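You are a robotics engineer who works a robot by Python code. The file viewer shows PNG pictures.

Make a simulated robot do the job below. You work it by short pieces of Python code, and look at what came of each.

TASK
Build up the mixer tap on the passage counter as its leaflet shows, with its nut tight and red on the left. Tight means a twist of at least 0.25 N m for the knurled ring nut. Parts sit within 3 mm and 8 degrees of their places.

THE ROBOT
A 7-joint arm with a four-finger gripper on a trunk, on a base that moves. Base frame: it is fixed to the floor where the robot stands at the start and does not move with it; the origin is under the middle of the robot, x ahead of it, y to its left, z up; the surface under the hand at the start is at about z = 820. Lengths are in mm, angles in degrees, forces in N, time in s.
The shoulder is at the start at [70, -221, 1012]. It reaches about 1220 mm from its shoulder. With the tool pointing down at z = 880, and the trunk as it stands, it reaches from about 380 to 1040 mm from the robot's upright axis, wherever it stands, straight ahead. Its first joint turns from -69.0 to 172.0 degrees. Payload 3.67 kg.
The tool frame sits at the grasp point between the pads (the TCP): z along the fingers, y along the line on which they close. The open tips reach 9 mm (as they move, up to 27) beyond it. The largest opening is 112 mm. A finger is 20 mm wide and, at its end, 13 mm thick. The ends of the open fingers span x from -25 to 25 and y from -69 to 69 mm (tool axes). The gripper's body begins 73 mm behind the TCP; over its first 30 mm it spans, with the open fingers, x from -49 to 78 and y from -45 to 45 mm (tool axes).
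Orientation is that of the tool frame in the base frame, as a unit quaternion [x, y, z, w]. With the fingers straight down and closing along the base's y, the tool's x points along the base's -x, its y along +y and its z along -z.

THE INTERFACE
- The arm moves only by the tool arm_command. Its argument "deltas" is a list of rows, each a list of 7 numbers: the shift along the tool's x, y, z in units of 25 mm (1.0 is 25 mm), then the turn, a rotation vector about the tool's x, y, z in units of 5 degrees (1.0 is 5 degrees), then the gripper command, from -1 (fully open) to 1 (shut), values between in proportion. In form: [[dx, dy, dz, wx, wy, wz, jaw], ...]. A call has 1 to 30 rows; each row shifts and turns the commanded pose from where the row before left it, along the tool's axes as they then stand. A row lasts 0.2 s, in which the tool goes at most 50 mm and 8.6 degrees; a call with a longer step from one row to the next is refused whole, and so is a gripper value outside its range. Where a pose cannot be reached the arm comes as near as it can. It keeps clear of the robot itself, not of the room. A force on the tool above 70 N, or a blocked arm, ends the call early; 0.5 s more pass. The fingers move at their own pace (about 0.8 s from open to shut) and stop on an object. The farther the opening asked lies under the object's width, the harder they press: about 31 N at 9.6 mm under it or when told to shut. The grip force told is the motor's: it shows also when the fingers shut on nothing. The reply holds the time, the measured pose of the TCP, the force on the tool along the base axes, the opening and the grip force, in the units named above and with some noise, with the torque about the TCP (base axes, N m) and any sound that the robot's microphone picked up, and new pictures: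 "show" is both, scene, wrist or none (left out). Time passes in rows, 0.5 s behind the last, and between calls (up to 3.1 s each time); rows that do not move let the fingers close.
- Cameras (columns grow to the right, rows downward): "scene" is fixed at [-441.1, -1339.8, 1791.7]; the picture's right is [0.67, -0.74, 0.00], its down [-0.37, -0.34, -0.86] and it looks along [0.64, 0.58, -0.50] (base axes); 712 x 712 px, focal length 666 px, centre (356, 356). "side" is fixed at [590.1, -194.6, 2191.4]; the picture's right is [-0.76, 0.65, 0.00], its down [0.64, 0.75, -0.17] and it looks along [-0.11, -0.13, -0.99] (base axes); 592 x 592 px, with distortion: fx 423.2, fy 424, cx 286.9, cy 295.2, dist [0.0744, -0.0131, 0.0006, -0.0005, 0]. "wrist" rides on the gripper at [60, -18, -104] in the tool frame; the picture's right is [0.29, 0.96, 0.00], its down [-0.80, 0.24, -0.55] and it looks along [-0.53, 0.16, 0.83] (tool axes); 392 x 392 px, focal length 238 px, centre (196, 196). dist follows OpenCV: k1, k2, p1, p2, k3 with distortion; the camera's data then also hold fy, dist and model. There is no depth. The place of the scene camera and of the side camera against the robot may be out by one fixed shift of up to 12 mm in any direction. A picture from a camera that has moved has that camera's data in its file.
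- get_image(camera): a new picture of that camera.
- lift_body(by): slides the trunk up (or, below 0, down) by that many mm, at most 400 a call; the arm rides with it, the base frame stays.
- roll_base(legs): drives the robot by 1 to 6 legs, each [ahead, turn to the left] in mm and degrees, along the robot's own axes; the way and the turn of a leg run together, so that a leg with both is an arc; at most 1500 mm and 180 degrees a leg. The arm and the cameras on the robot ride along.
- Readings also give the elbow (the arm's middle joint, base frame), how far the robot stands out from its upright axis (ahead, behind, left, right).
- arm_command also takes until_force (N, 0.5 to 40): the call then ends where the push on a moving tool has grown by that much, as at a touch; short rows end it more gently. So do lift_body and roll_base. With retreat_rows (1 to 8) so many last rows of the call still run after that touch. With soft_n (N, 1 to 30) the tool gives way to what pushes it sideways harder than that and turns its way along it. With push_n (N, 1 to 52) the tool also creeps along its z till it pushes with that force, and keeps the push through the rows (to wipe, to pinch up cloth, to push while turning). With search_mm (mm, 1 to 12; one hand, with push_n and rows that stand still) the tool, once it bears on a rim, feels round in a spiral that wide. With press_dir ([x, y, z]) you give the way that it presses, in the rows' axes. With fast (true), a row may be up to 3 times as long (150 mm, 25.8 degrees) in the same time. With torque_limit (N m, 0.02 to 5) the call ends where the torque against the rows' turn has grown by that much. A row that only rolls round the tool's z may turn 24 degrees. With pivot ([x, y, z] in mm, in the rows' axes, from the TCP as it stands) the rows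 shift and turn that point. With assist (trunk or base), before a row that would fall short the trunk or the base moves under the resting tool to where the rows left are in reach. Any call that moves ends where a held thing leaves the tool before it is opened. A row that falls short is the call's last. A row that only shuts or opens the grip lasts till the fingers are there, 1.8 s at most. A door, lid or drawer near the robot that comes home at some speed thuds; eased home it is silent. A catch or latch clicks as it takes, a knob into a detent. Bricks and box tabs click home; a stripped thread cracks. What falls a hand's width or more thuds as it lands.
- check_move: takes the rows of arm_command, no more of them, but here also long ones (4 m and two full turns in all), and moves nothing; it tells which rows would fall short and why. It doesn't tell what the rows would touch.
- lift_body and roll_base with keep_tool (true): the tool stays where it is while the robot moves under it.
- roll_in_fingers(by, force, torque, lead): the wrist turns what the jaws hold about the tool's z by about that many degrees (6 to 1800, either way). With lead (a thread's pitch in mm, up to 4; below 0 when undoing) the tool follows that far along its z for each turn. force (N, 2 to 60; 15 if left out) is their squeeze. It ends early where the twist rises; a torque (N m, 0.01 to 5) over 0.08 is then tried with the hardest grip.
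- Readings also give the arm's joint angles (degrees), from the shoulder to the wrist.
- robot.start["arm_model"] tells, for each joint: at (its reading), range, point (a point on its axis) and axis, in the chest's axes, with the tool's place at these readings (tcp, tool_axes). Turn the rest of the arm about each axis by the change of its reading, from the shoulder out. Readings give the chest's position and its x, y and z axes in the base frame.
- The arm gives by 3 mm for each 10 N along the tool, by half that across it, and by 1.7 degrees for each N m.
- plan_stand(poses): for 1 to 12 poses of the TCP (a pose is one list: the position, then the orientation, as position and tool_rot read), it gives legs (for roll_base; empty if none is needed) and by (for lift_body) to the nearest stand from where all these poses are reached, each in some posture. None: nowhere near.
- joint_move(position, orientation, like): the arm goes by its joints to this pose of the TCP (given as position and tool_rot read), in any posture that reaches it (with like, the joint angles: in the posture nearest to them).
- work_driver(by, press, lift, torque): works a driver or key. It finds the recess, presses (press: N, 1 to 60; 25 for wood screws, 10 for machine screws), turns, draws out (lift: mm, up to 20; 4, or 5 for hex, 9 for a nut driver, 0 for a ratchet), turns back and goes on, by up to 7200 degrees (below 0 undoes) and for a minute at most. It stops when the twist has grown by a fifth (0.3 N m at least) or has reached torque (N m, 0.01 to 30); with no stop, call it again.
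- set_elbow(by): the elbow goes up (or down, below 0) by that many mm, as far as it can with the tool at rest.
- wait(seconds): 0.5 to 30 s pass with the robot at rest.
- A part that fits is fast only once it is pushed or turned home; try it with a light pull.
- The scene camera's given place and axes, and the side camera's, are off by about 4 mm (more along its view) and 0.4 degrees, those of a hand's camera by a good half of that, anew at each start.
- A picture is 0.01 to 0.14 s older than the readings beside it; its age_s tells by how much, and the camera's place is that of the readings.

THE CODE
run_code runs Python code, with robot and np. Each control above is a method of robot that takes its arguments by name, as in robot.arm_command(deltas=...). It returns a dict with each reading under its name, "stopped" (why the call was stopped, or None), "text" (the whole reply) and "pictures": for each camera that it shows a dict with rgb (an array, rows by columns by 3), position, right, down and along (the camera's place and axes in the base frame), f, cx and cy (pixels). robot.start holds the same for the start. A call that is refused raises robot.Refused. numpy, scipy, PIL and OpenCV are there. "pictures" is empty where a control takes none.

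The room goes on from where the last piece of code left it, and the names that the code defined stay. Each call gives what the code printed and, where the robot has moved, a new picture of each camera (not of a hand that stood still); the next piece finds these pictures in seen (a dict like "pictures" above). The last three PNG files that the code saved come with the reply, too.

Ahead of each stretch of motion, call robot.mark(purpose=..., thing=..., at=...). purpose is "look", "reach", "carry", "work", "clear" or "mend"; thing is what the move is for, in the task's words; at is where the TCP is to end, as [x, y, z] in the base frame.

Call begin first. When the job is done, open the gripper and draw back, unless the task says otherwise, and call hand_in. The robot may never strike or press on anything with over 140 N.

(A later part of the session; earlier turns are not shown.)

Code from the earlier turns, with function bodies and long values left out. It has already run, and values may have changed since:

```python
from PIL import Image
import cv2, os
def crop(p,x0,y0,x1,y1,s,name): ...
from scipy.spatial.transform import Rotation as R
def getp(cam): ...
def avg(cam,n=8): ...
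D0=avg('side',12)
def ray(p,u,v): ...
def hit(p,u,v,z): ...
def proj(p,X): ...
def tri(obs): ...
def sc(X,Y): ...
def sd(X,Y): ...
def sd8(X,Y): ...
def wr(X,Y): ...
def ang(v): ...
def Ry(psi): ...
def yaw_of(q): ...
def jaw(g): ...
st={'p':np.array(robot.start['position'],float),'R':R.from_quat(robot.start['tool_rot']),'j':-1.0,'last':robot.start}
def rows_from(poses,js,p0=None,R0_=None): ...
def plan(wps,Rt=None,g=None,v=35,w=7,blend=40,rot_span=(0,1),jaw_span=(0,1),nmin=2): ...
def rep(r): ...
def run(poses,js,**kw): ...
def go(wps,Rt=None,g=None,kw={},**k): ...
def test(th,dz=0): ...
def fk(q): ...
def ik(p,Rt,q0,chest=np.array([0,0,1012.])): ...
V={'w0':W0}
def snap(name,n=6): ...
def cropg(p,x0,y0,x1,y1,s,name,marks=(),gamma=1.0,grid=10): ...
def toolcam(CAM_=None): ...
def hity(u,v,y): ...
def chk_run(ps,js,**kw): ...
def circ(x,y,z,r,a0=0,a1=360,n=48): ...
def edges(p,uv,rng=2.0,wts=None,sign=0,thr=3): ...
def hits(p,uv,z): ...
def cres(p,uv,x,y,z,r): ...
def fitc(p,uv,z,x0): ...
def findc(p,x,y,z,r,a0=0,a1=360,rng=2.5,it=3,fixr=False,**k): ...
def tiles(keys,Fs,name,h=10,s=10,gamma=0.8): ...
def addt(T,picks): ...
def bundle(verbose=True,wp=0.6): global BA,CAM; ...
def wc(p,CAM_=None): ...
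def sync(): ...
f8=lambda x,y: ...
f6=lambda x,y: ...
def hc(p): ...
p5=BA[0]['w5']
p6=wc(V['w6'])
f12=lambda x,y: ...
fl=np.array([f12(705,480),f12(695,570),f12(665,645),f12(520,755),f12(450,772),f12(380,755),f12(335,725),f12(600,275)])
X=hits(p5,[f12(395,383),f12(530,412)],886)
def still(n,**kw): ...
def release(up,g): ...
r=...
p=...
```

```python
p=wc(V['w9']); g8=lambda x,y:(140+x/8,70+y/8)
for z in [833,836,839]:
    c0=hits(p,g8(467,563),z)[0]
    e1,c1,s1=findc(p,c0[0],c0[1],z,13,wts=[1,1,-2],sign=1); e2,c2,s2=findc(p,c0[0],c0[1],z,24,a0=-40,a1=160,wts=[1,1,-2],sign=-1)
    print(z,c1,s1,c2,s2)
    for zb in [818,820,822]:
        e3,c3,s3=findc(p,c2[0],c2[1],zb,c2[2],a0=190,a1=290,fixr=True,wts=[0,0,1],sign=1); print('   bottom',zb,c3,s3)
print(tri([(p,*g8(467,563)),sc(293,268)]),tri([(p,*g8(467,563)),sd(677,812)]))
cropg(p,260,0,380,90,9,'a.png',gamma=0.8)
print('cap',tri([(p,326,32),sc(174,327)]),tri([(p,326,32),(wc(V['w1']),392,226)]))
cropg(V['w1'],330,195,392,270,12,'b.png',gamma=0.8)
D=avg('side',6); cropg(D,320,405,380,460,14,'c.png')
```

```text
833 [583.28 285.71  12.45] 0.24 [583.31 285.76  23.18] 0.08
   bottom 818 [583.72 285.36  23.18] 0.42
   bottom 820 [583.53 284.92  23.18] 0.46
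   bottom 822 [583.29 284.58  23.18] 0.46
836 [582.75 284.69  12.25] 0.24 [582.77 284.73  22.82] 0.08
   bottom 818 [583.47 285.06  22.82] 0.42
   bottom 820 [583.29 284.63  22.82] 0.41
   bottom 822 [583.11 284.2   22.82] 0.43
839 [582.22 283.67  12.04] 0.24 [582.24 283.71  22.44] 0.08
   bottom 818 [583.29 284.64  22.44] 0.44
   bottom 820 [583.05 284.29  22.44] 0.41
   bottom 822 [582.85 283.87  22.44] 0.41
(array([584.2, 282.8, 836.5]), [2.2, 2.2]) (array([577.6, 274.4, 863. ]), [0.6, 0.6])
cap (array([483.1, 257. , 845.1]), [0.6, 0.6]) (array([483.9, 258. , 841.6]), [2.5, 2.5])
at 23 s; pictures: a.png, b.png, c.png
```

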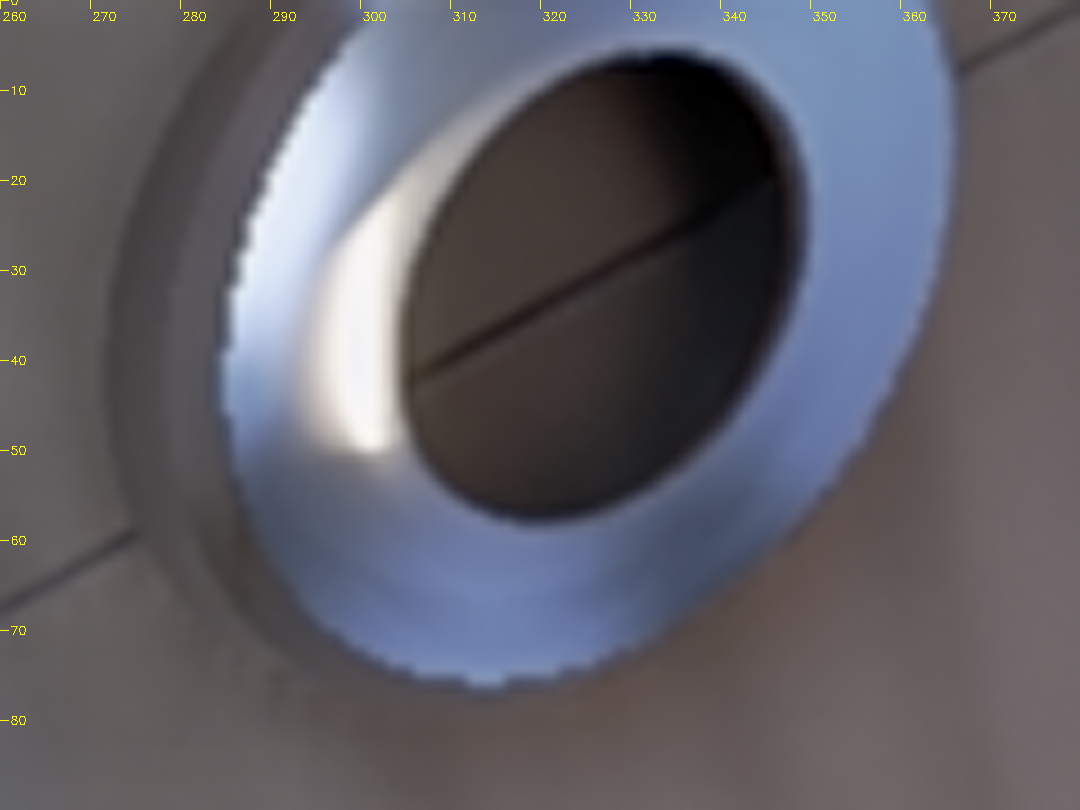

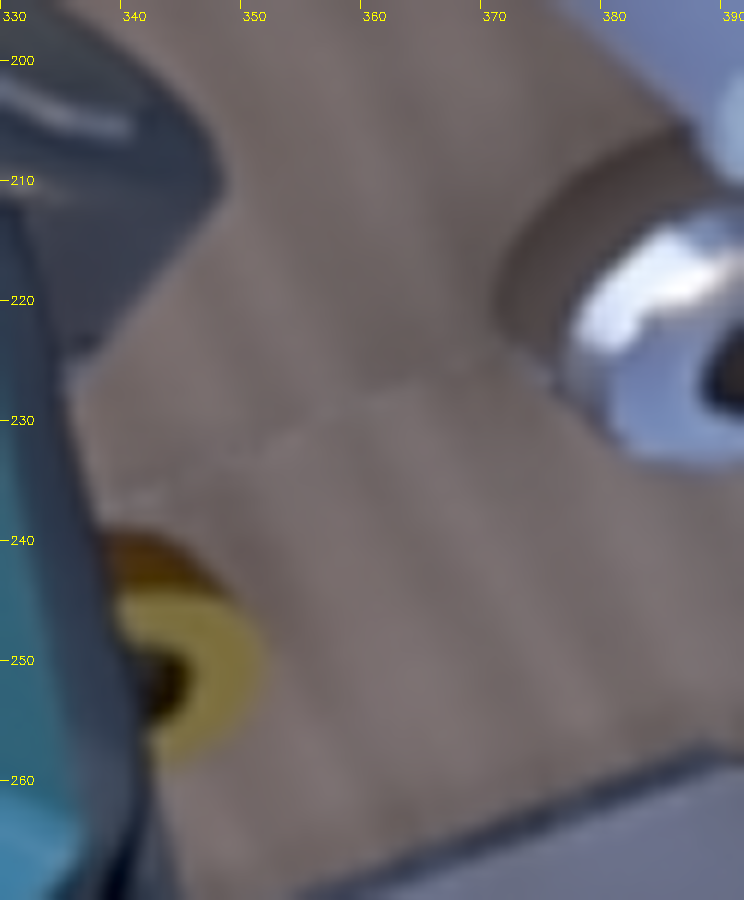

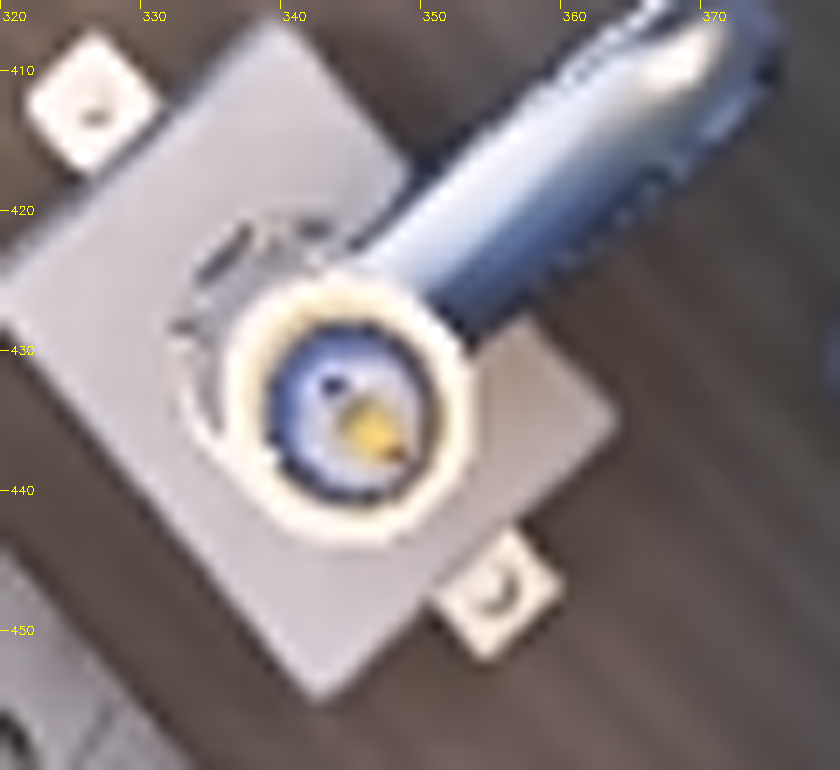

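```python
sync()
r=chk_run(*plan([[583,284.9,852.3]],Ry(45),g=57,v=16))
p=snap('w10'); p=wc(p)
for z in [833,835,837]:
    e2,c2,s2=findc(p,583,284.8,z,23,a0=185,a1=300,wts=[1,1,-2],sign=-1); e1,c1,s1=findc(p,583,284.8,z,12.4,wts=[1,1,-2],sign=1); print(z,c1,s1,c2,s2)
cropg(p,140,100,260,220,8,'a.png',[e1,e2],gamma=0.7)
```

```text
t 23.9 pos [583.1, 285.0, 860.1] yaw 45.0 lean [-0.67  0.72] F [-4.2, 0.2, 16.8] T [0.41, 0.49, 0.07] gap 57.8 gf 3.9 stop: None
    joint angles: [137.5, -13.6, 49.9, 96.0, -30.5, -49.8, 22.5]
    elbow: [424.4, -72.2, 1364.4]
    joints allow a turn about the tool's z of: [10.0, -220.0]
Traceback (most recent call last):
  File "code11", line 25, in fitc
    s=least_squares(lambda a:cres(p,uv,a[0],a[1],z,a[2]),x0,loss='soft_l1',f_scale=0.3); return s.x,np.std(s.fun)
  File "code11", line 25, in <lambda>
    s=least_squares(lambda a:cres(p,uv,a[0],a[1],z,a[2]),x0,loss='soft_l1',f_scale=0.3); return s.x,np.std(s.fun)
                             ~~~~^^^^^^^^^^^^^^^^^^^^^^^
  File "code11", line 23, in cres
    X=hits(p,uv,z); return (np.hypot(X[:,0]-x,X[:,1]-y)-r)*p['f']/((X-p['position'])@p['along'])
  File "code11", line 20, in hits
    d=np.outer((uv[:,0]-p['cx'])/p['f'],p['right'])+np.outer((uv[:,1]-p['cy'])/p['f'],p['down'])+p['along']
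                ~~^^^^^
IndexError: index 0 is out of bounds for axis 1 with size 0
at 24 s; pictures: scene, wrist, side
```

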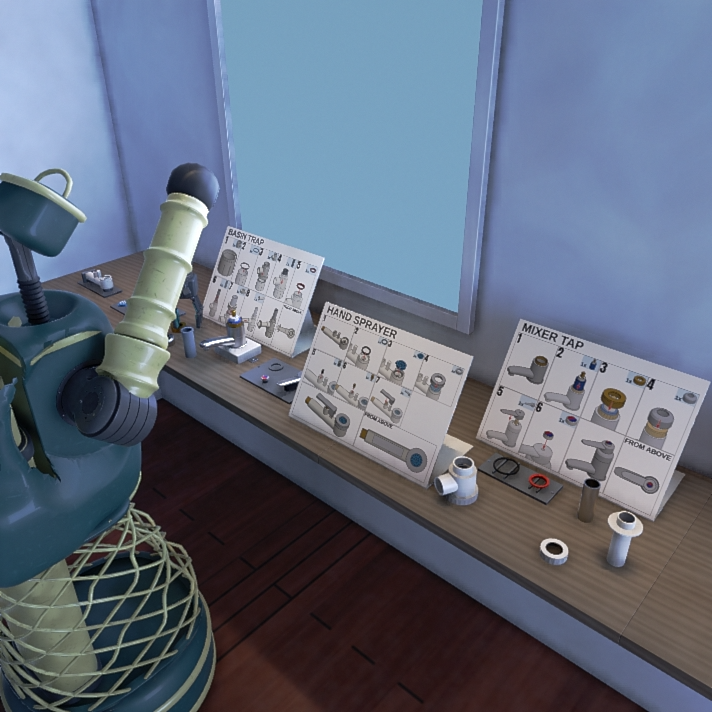

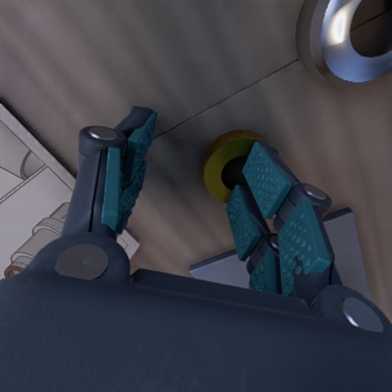

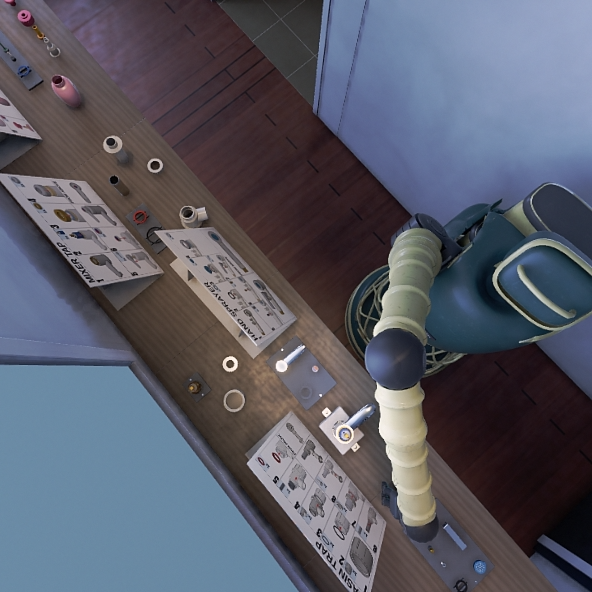

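```python
def ortho(p,x0,x1,y0,y1,z,s=4,gamma=0.7):
    xs=np.arange(x1,x0,-1/s); ys=np.arange(y1,y0,-1/s)
    Y,X=np.meshgrid(ys,xs); uv=proj(p,np.c_[X.ravel(),Y.ravel(),np.full(X.size,z)]).reshape(*X.shape,2).astype(np.float32)-0.5
    im=cv2.remap(p['rgbf'],uv[...,0],uv[...,1],cv2.INTER_CUBIC)
    c=(255*(np.clip(im,0,255)/255)**gamma).astype(np.uint8).copy()
    stp=20 if s<8 else 10
    for x in range(-(-int(x0)//stp)*stp,int(x1),stp): cv2.putText(c,str(x),(10,int((x1-x)*s)+4),0,0.4,(255,255,0),1); cv2.line(c,(0,int((x1-x)*s)),(8,int((x1-x)*s)),(255,255,0),1)
    for y in range(-(-int(y0)//stp)*stp,int(y1),stp): cv2.putText(c,str(y),(int((y1-y)*s)+2,20),0,0.4,(255,255,0),1); cv2.line(c,(int((y1-y)*s),0),(int((y1-y)*s),8),(255,255,0),1)
    return c
Image.fromarray(np.hstack([ortho(wc(V[k]),440,700,200,420,820,3.5) for k in ['w9','w10']])).save('a.png')
cropg(V['w10'],180,110,300,230,8,'b.png',gamma=0.6)
S=avg('scene',6); cropg(S,150,285,230,365,12,'c.png',gamma=0.7)
print(st['last']['text']); print(V['w10']['position'],wc(V['w10'])['position'])
```

```text
time: 23.9
position: [583.1, 285.0, 860.1]
tool_rot: [-0.383, 0.924, 0.008, -0.003]
contact_force: [-4.2, 0.2, 16.8]
torque: [0.41, 0.49, 0.07]
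finger_gap: 57.8
grip_force: 3.9
joint angles: [137.5, -13.6, 49.9, 96.0, -30.5, -49.8, 22.5]
elbow: [424.4, -72.2, 1364.4]
joints allow a turn about the tool's z of: [10.0, -220.0]
trunk travel left (down, up): [-460.0, 380.0]
robot x, y, heading: [-0.5, 1.3, 0.2]
stands out: [646.0, 280.0, 349.0, 303.0]
chest position: [-1.2, -0.5, 1012.1]
chest axes: [[1.0, 0.0001, 0.0006], [-0.0001, 1.0, 0.0005], [-0.0006, -0.0005, 1.0]]
[554.3 228.  963.7] [553.44160998 226.4400614  963.50162347]
at 24 s; pictures: a.png, b.png, c.png
```

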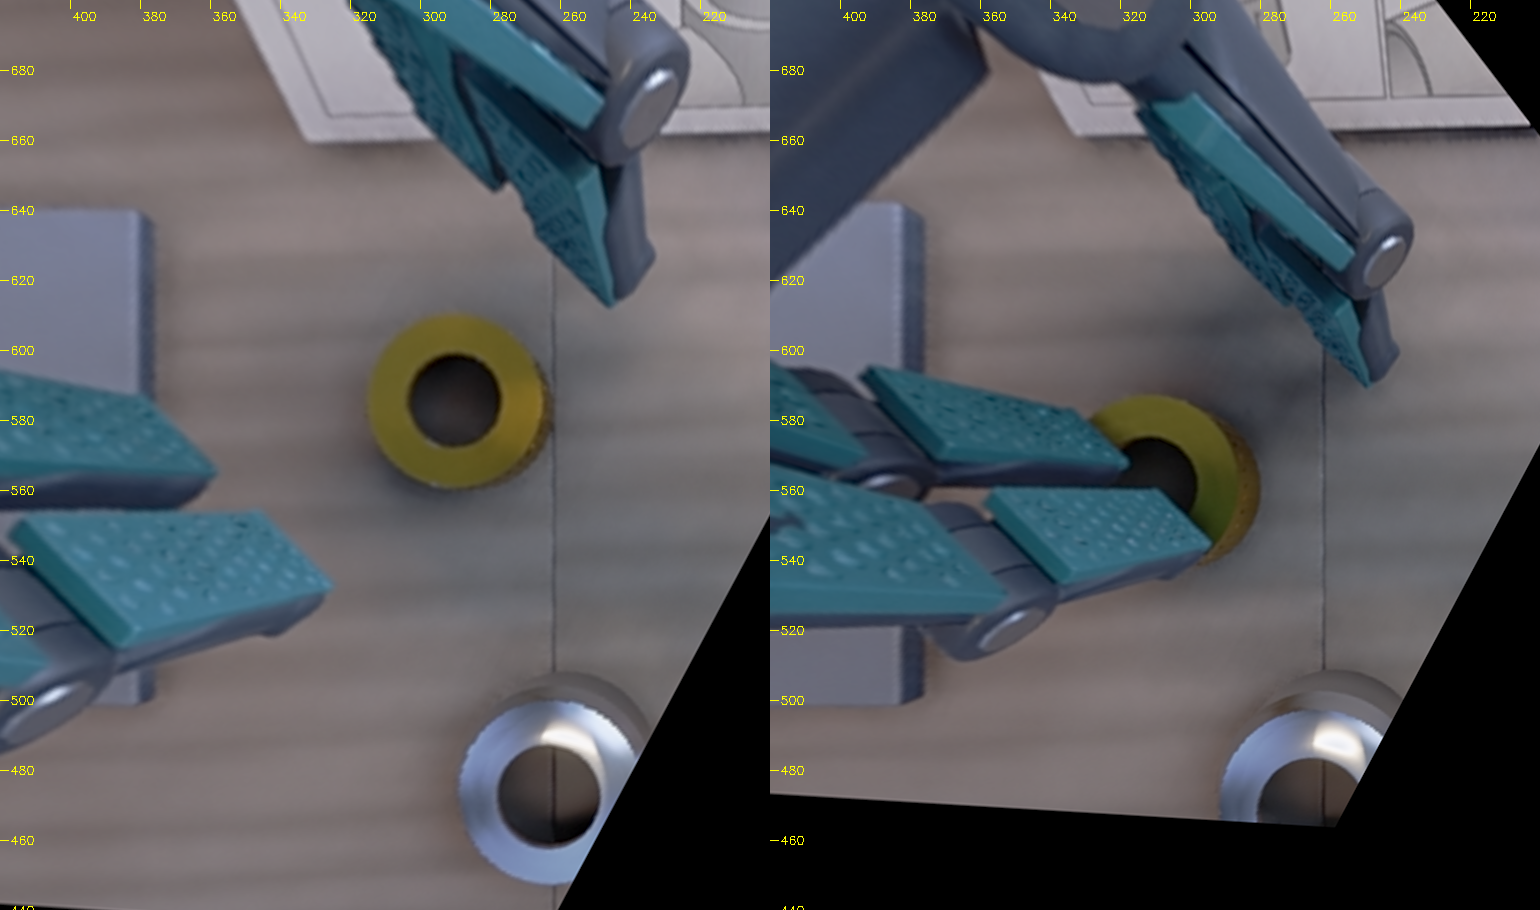

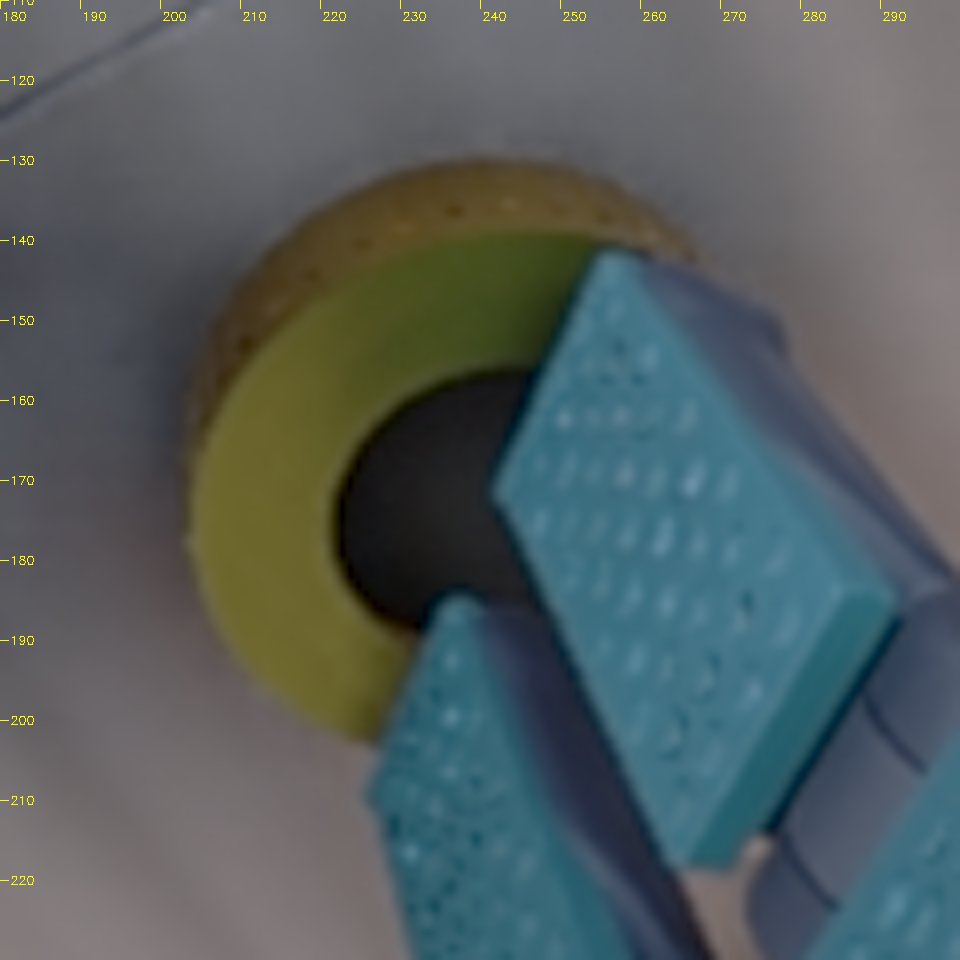

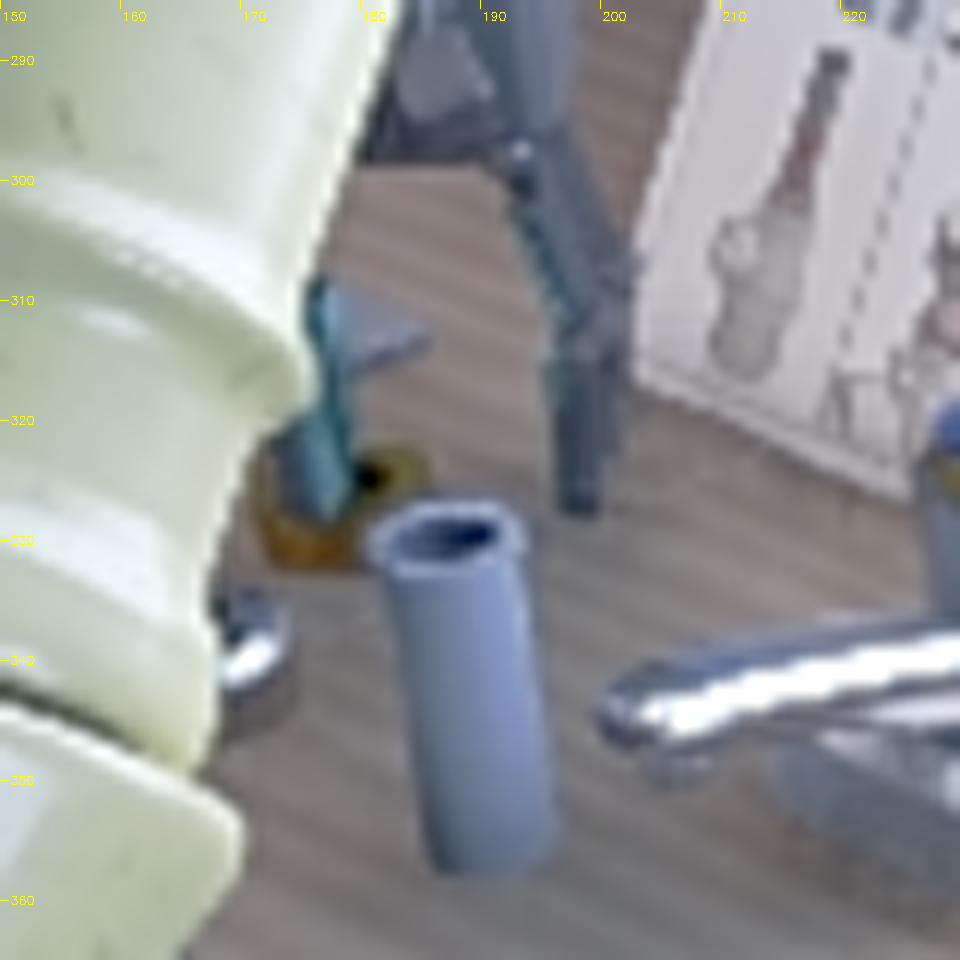

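```python
p=wc(V['w10']); h8=lambda x,y:(180+x/8,110+y/8)
c0,_=fitc(p,np.array([h8(520,231),h8(300,305),h8(190,530),h8(250,675),h8(370,743)]),835,[562,303,23]); print(c0)
c1,_=fitc(p,np.array([h8(520,367),h8(400,405),h8(333,520),h8(360,595),h8(415,630)]),835,[562,303,12]); print(c1)
nx,ny=(c0[:2]+c1[:2])/2
# the commanded pose still is the one last asked for
robot.mark(purpose='mend',thing='knurled ring nut',at=[float(nx),float(ny),852])
r=chk_run(*plan([[583,284.9,876],[nx,ny,874]],Ry(45),g=66,v=14,blend=8,jaw_span=(0.4,1)))
p=snap('w11'); p=wc(p)
try:
    e2,c2,s2=findc(p,nx,ny,835,23,a0=-20,a1=110,wts=[1,1,-2],sign=-1); e1,c1,s1=findc(p,nx,ny,835,12.4,wts=[1,1,-2],sign=1); print(c1,s1,c2,s2)
    cropg(p,140,100,260,220,8,'a.png',[e1,e2],gamma=0.7)
except Exception as ex: print(ex)
```

```text
[561.24823534 302.26844951  22.56649973]
[560.70124645 302.19663406  11.85592572]
t 25.2 pos [560.9, 301.6, 874.8] yaw 45.2 lean [-0.19  0.17] F [0.1, -1.0, 0.7] T [0.05, -0.01, 0.0] gap 64.0 gf 0.1 stop: None
    joint angles: [139.6, -14.9, 51.8, 96.1, -29.8, -51.0, 24.4]
    elbow: [408.4, -61.1, 1375.1]
    joints allow a turn about the tool's z of: [0.0, -220.0]
index 0 is out of bounds for axis 1 with size 0
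at 25 s; pictures: scene, wrist, side
```

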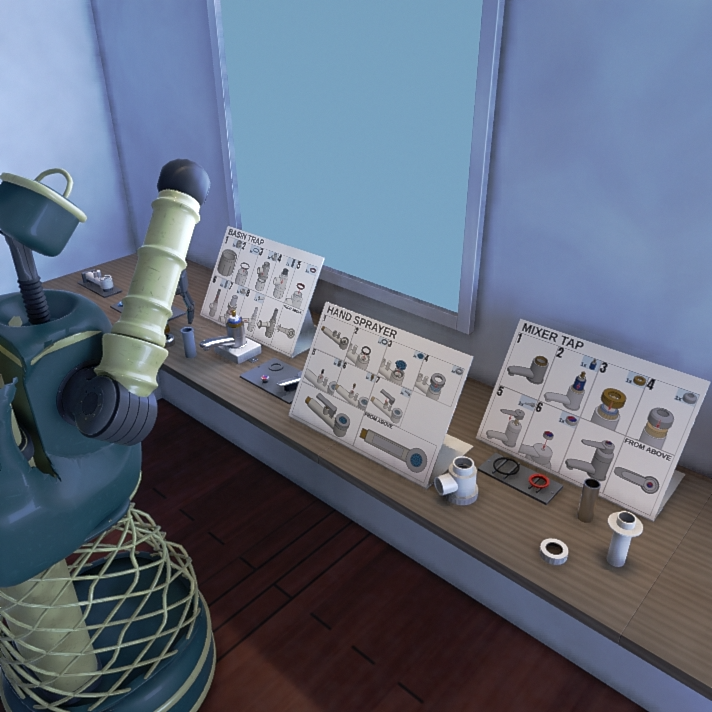

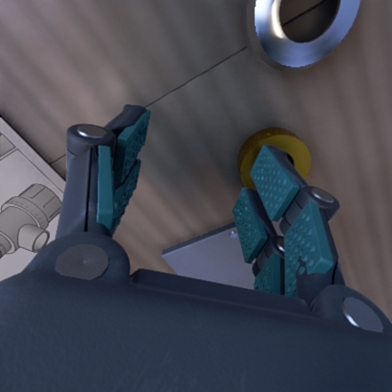

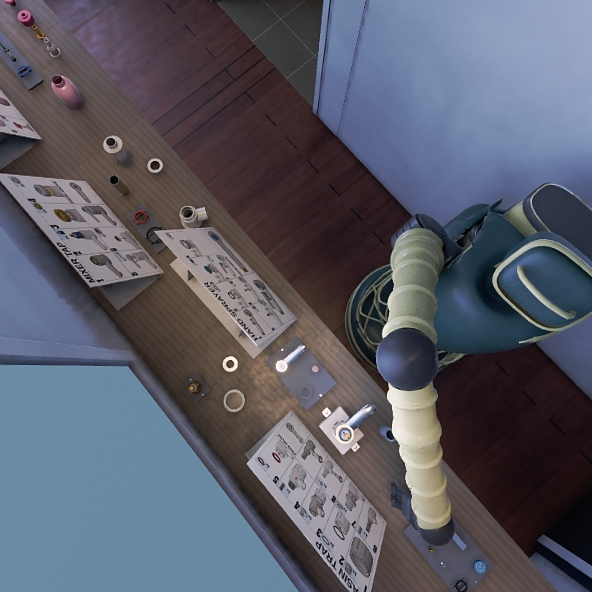

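```python
p0=V['w11']; p=snap('w12'); print('diff',np.abs(p['rgbf']-p0['rgbf'])[120:190,230:320].mean())
p=wc(p)
Image.fromarray(np.hstack([ortho(wc(V[k]),420,680,200,420,835,3.5) for k in ['w10','w12']])).save('a.png')
cropg(p,215,105,335,225,8,'b.png',gamma=0.6)
D=avg('side',6); cropg(D,370,430,480,540,9,'c.png')
print('edge',hit(D0,480,515,820),hit(D0,400,415,820))
```

```text
diff 1.775485
edge [429.66240724 489.28633306 820.        ] [413.5412383  138.90433671 820.        ]
at 25 s; pictures: a.png, b.png, c.png
```

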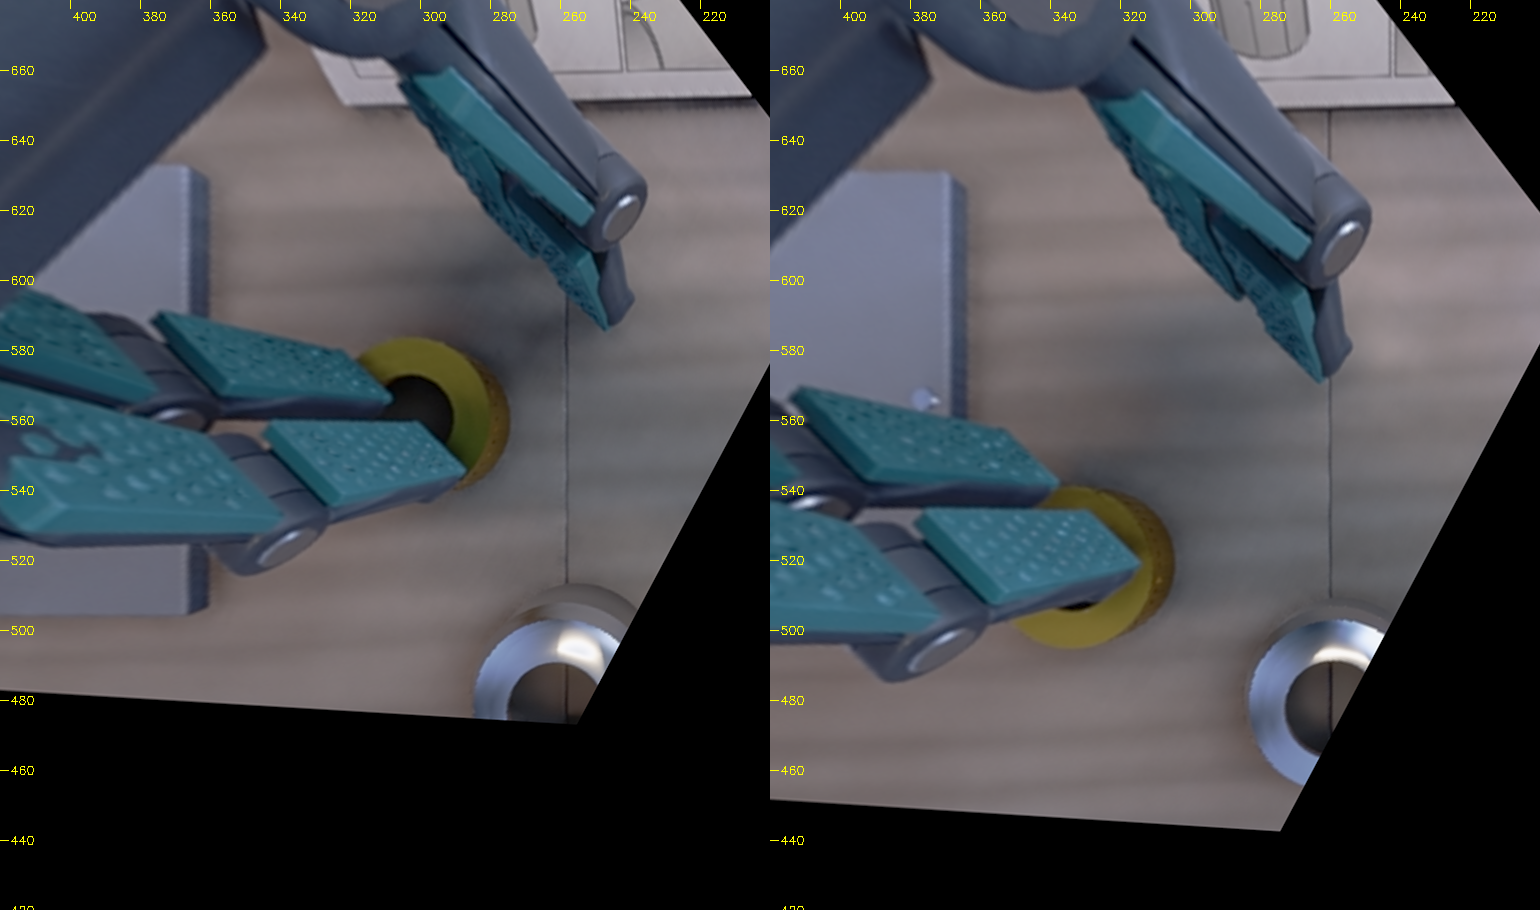

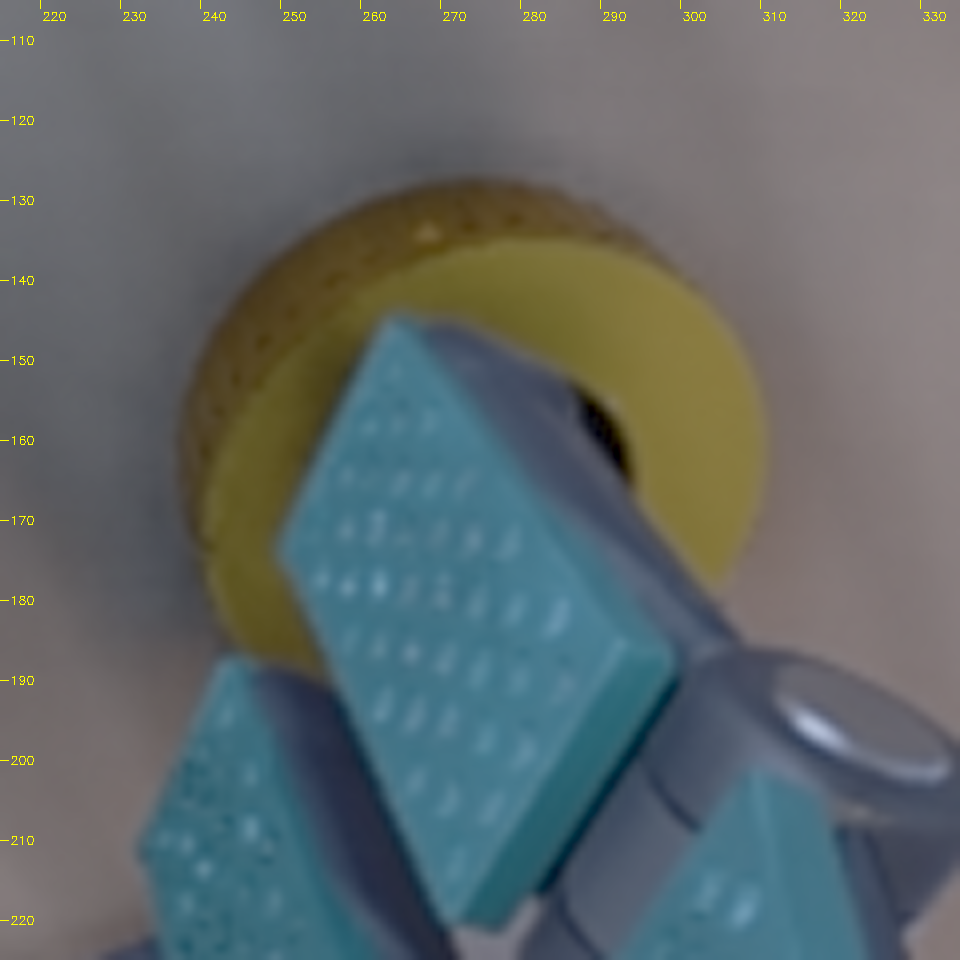

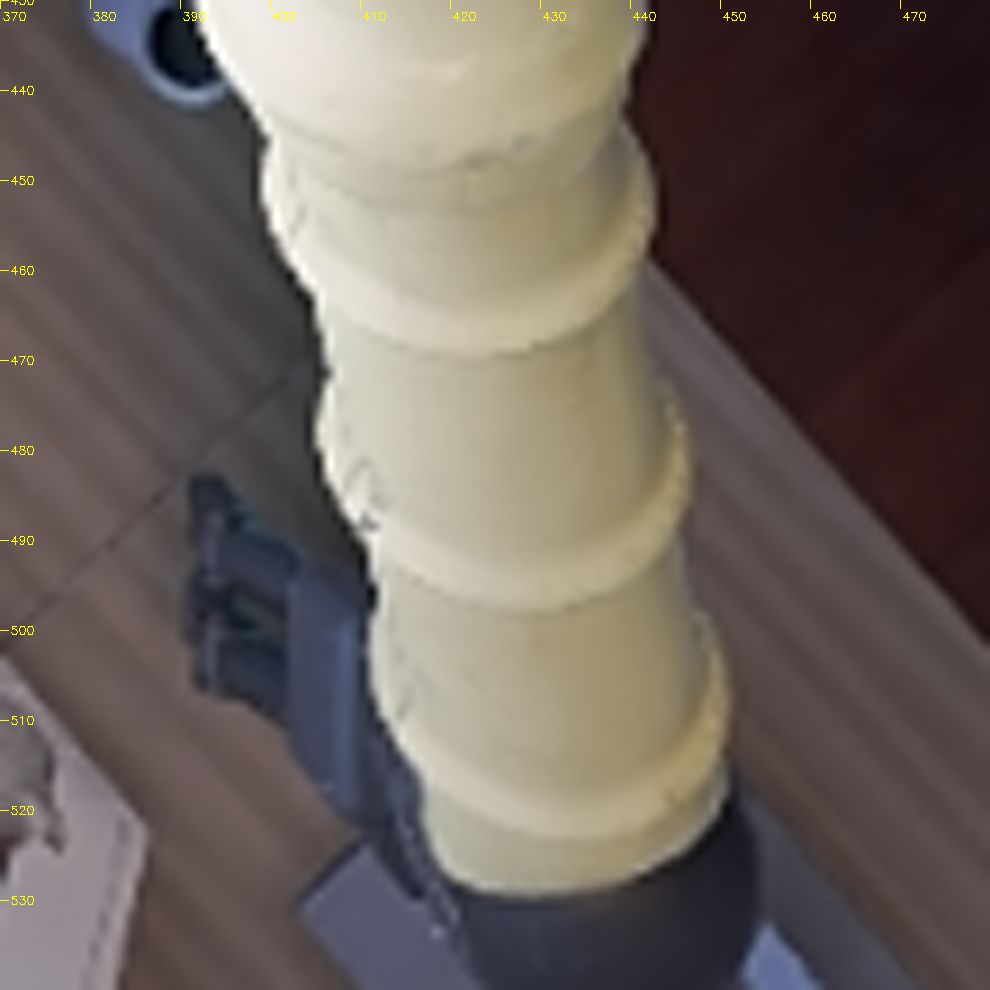

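```python
h8=lambda x,y:(215+x/8,105+y/8)
c0,s_=fitc(p,np.array([h8(540,238),h8(700,290),h8(768,440),h8(735,560),h8(203,530),h8(250,400),h8(370,285),h8(225,645)]),835,[518,333,23]); print(c0,s_)
nx,ny=c0[:2]; sync()
robot.mark(purpose='mend',thing='knurled ring nut',at=[float(nx),float(ny),852])
r=chk_run(*plan([[nx,ny,875]],Ry(80),g=64,v=14,w=8))
p=snap('w13'); p=wc(p)
try:
    e2,c2,s2=findc(p,nx,ny,835,23,a0=200,a1=340,wts=[1,1,-2],sign=-1); e1,c1,s1=findc(p,nx,ny,835,12.4,wts=[1,1,-2],sign=1); print(c1,s1,c2,s2)
    cropg(p,140,100,260,220,8,'a.png',[e1,e2],gamma=0.7)
except Exception as ex: print(ex)
```

```text
[517.92141933 333.90663682  23.25203061] 0.4971492057998269
t 26.9 pos [518.2, 334.0, 874.1] yaw 80.0 lean [ 0.21 -0.42] F [-0.1, 0.5, 0.5] T [-0.03, 0.01, -0.04] gap 64.0 gf 0.1 stop: None
    joint angles: [135.7, -14.5, 59.7, 96.6, -39.4, -54.7, 0.8]
    elbow: [428.3, -59.8, 1353.1]
    joints allow a turn about the tool's z of: [10.0, -190.0]
[517.84 333.75  12.36] 0.24 [518.06 334.49  23.4 ] 0.28
at 27 s; pictures: scene, wrist, side, a.png
```

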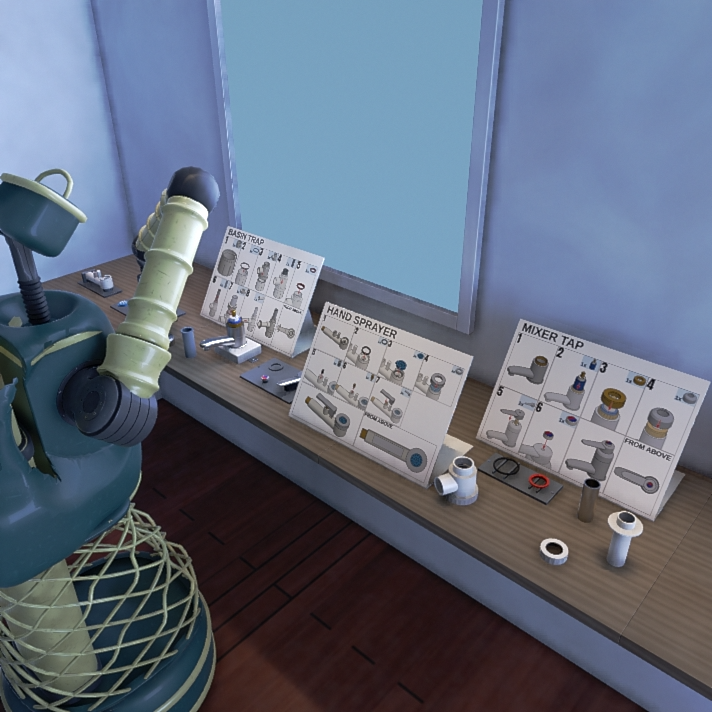

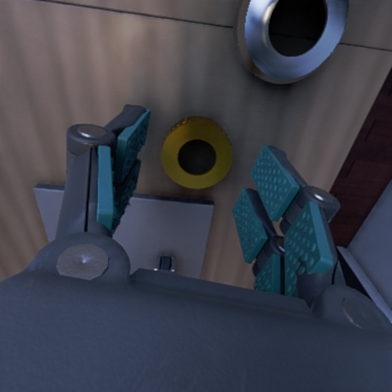

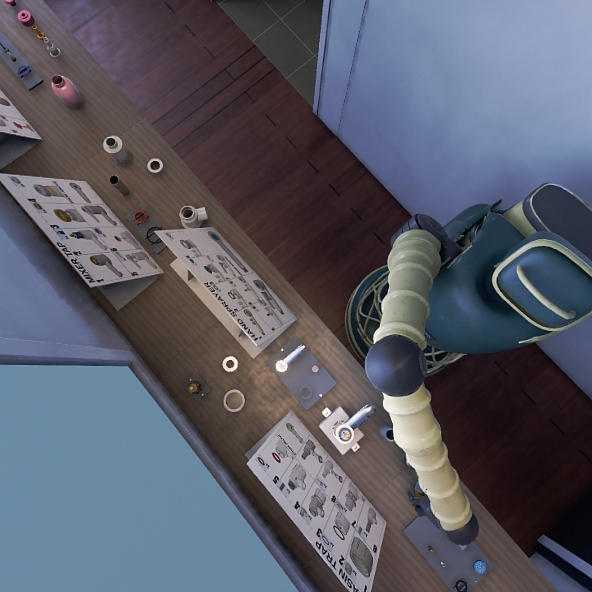

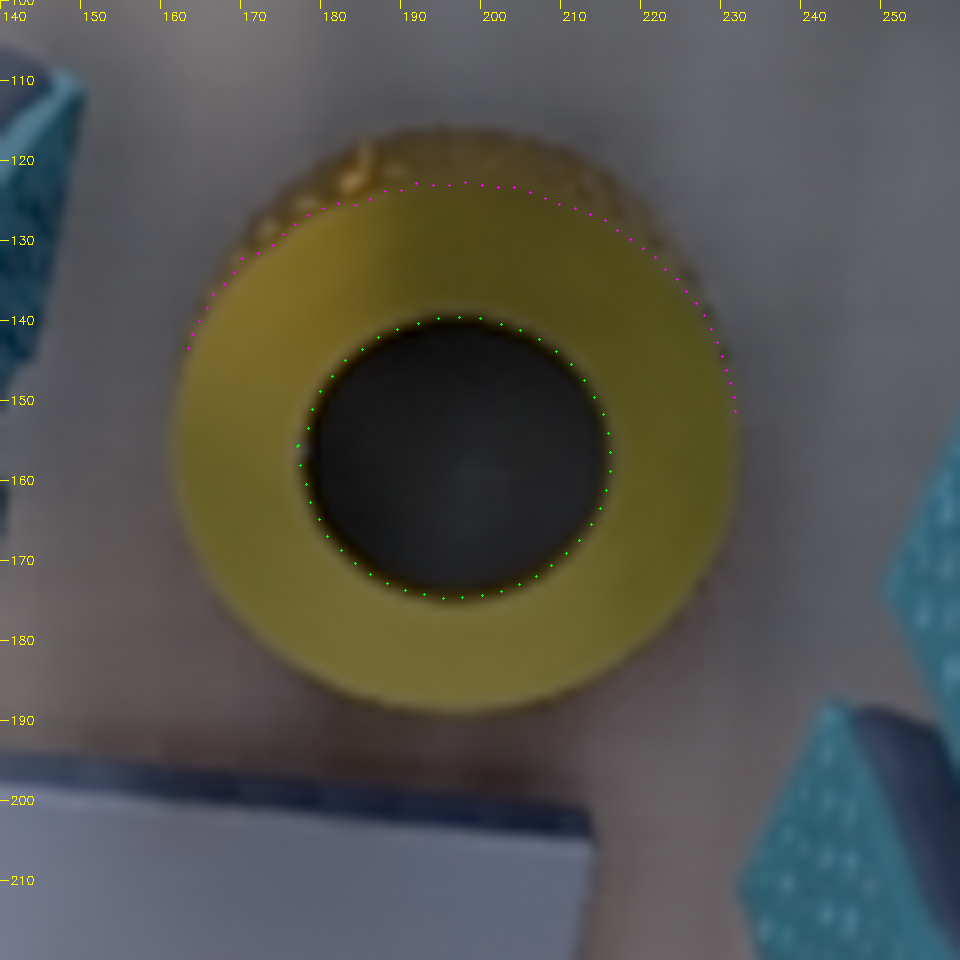

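```python
def sync(k=1.0):
    r=st['last']; pm=np.array(r['position'],float); Rm=R.from_quat(r['tool_rot'])
    st['p']=st['p']+k*(pm-st['p']); st['R']=st['R']*R.from_rotvec(k*(st['R'].inv()*Rm).as_rotvec())
sync(0.7)
robot.mark(purpose='reach',thing='knurled ring nut',at=[518,334,852])
r=run(*plan([[517.9,333.9,852.0]],Ry(80),g=58,v=6),until_force=5)
p=wc(snap('w14',3))
e1,c1,s1=findc(p,518,334,835,12.4,wts=[1,1,-2],sign=1); print(c1,s1)
if not r['stopped'] and s1<0.5 and np.hypot(c1[0]-r['position'][0],c1[1]-r['position'][1])<2.5:
    r=run([(st['p'],st['R'])]*2,[jaw(46),jaw(32)])
    p=snap('w15'); p=hc(p)
    e1,c1,s1=findc(p,0,0,835-r['position'][2],12.4,wts=[1,1,-2],sign=1); print(c1,s1)
cropg(p,140,100,260,220,8,'a.png',[e1],gamma=0.7)
```

```text
t 28.3 pos [518.8, 335.1, 852.3] yaw 80.0 lean [-0.34 -0.13] F [-0.4, -0.6, 0.3] T [0.01, 0.0, 0.02] gap 58.2 gf 0.0 stop: None
    joint angles: [134.5, -15.3, 58.5, 97.0, -39.8, -52.7, 1.1]
    elbow: [436.6, -55.1, 1345.2]
    joints allow a turn about the tool's z of: [10.0, -190.0]
[519.14 334.5   12.45] 0.28
t 29.3 pos [518.9, 334.9, 852.7] yaw 80.0 lean [-0.34 -0.13] F [-0.4, -1.0, 0.5] T [0.0, -0.05, -0.03] gap 45.7 gf 30.5 stop: None
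    mean force: [0.1, 0.02, 0.15]
    joint angles: [134.6, -15.3, 58.5, 97.0, -39.8, -52.7, 1.0]
    elbow: [436.6, -55.1, 1345.2]
    joints allow a turn about the tool's z of: [10.0, -190.0]
[-1.02 -0.22 12.4 ] 0.22
at 29 s; pictures: scene, wrist, side, a.png
```

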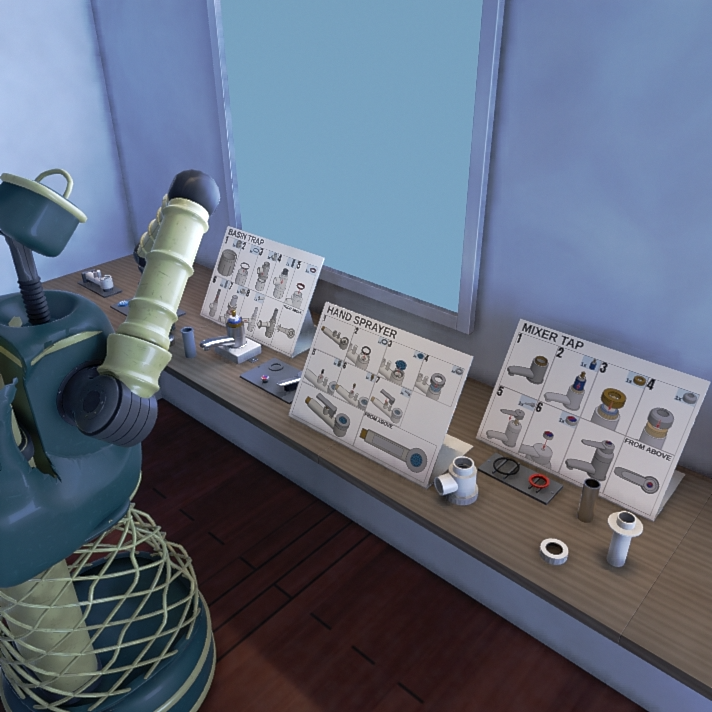

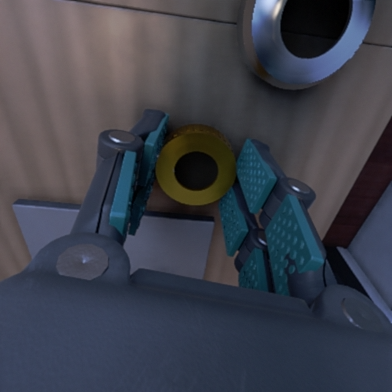

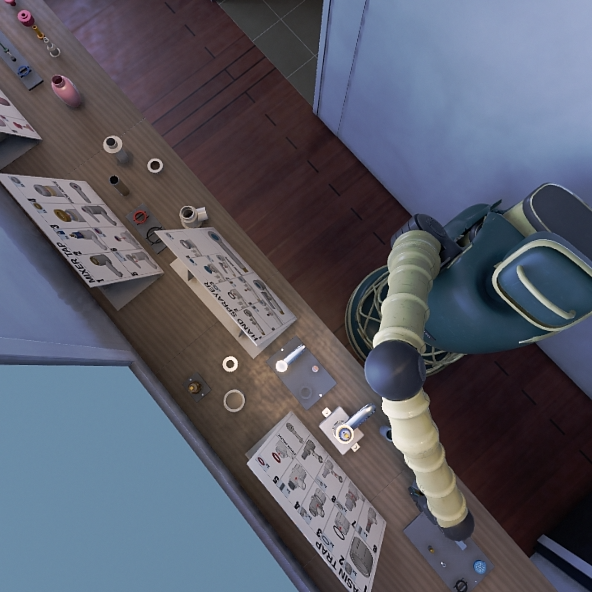

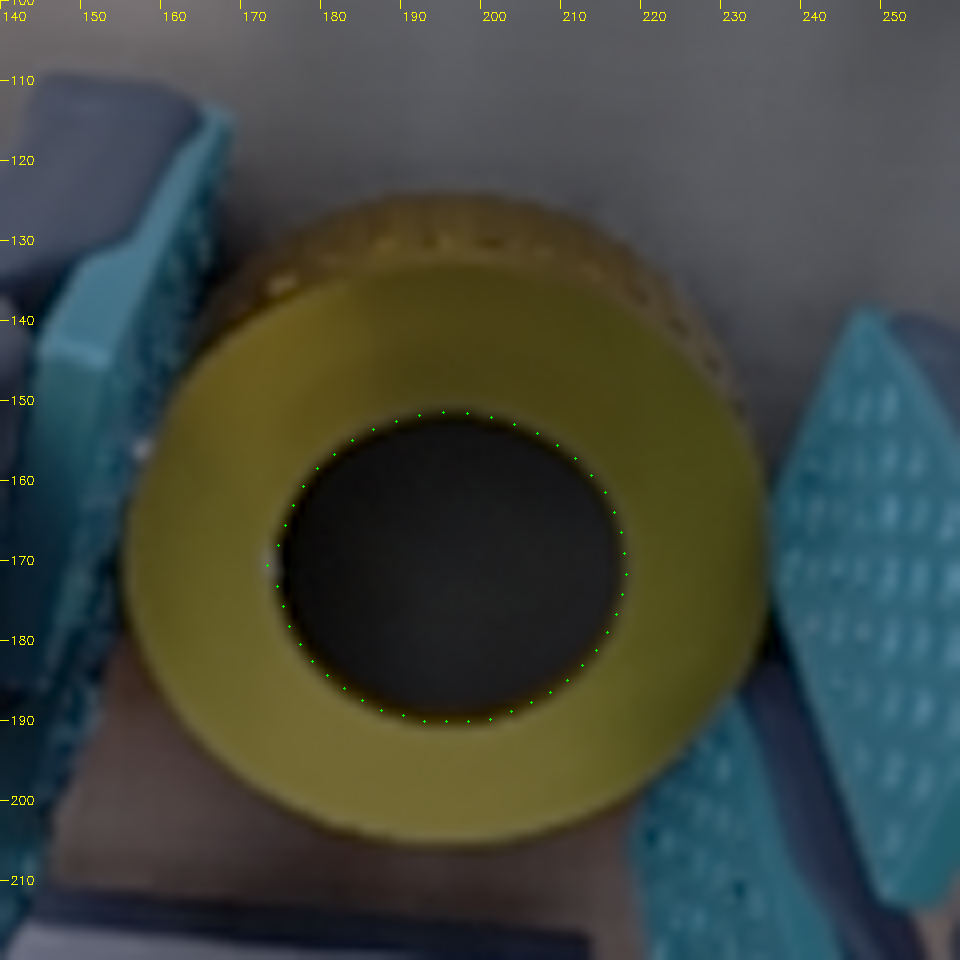

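```python
sync(0.5)
robot.mark(purpose='carry',thing='knurled ring nut',at=[588.4,52,957])
r=chk_run(*plan([[519,333,985],[588.4,52,1018],[588.4,52,994]],Ry(80),v=30,blend=80))
if r:
    p=wc(snap('w16'))
    cropg(p,140,100,260,220,8,'a.png',[proj(p,circ(588.4,52,935.5,12.6,n=60)),proj(p,circ(588.4,52,925,20.5,n=60)),proj(p,circ(588.4,52,915.5,25.3,n=60))],gamma=0.7)
    S=avg('scene',6); cropg(S,205,285,265,355,14,'b.png',gamma=0.7)
```

```text
t 33.3 pos [587.2, 51.8, 993.9] yaw 80.0 lean [-0.34 -0.13] F [0.0, -0.1, -0.5] T [0.0, 0.02, 0.01] gap 45.7 gf 31.0 stop: None
    joint angles: [142.9, 17.0, 54.1, 112.0, -43.9, -64.2, -13.0]
    elbow: [388.2, -345.2, 1401.7]
    joints allow a turn about the tool's z of: [170.0, -180.0]
at 33 s; pictures: scene, wrist, side, a.png, b.png
```

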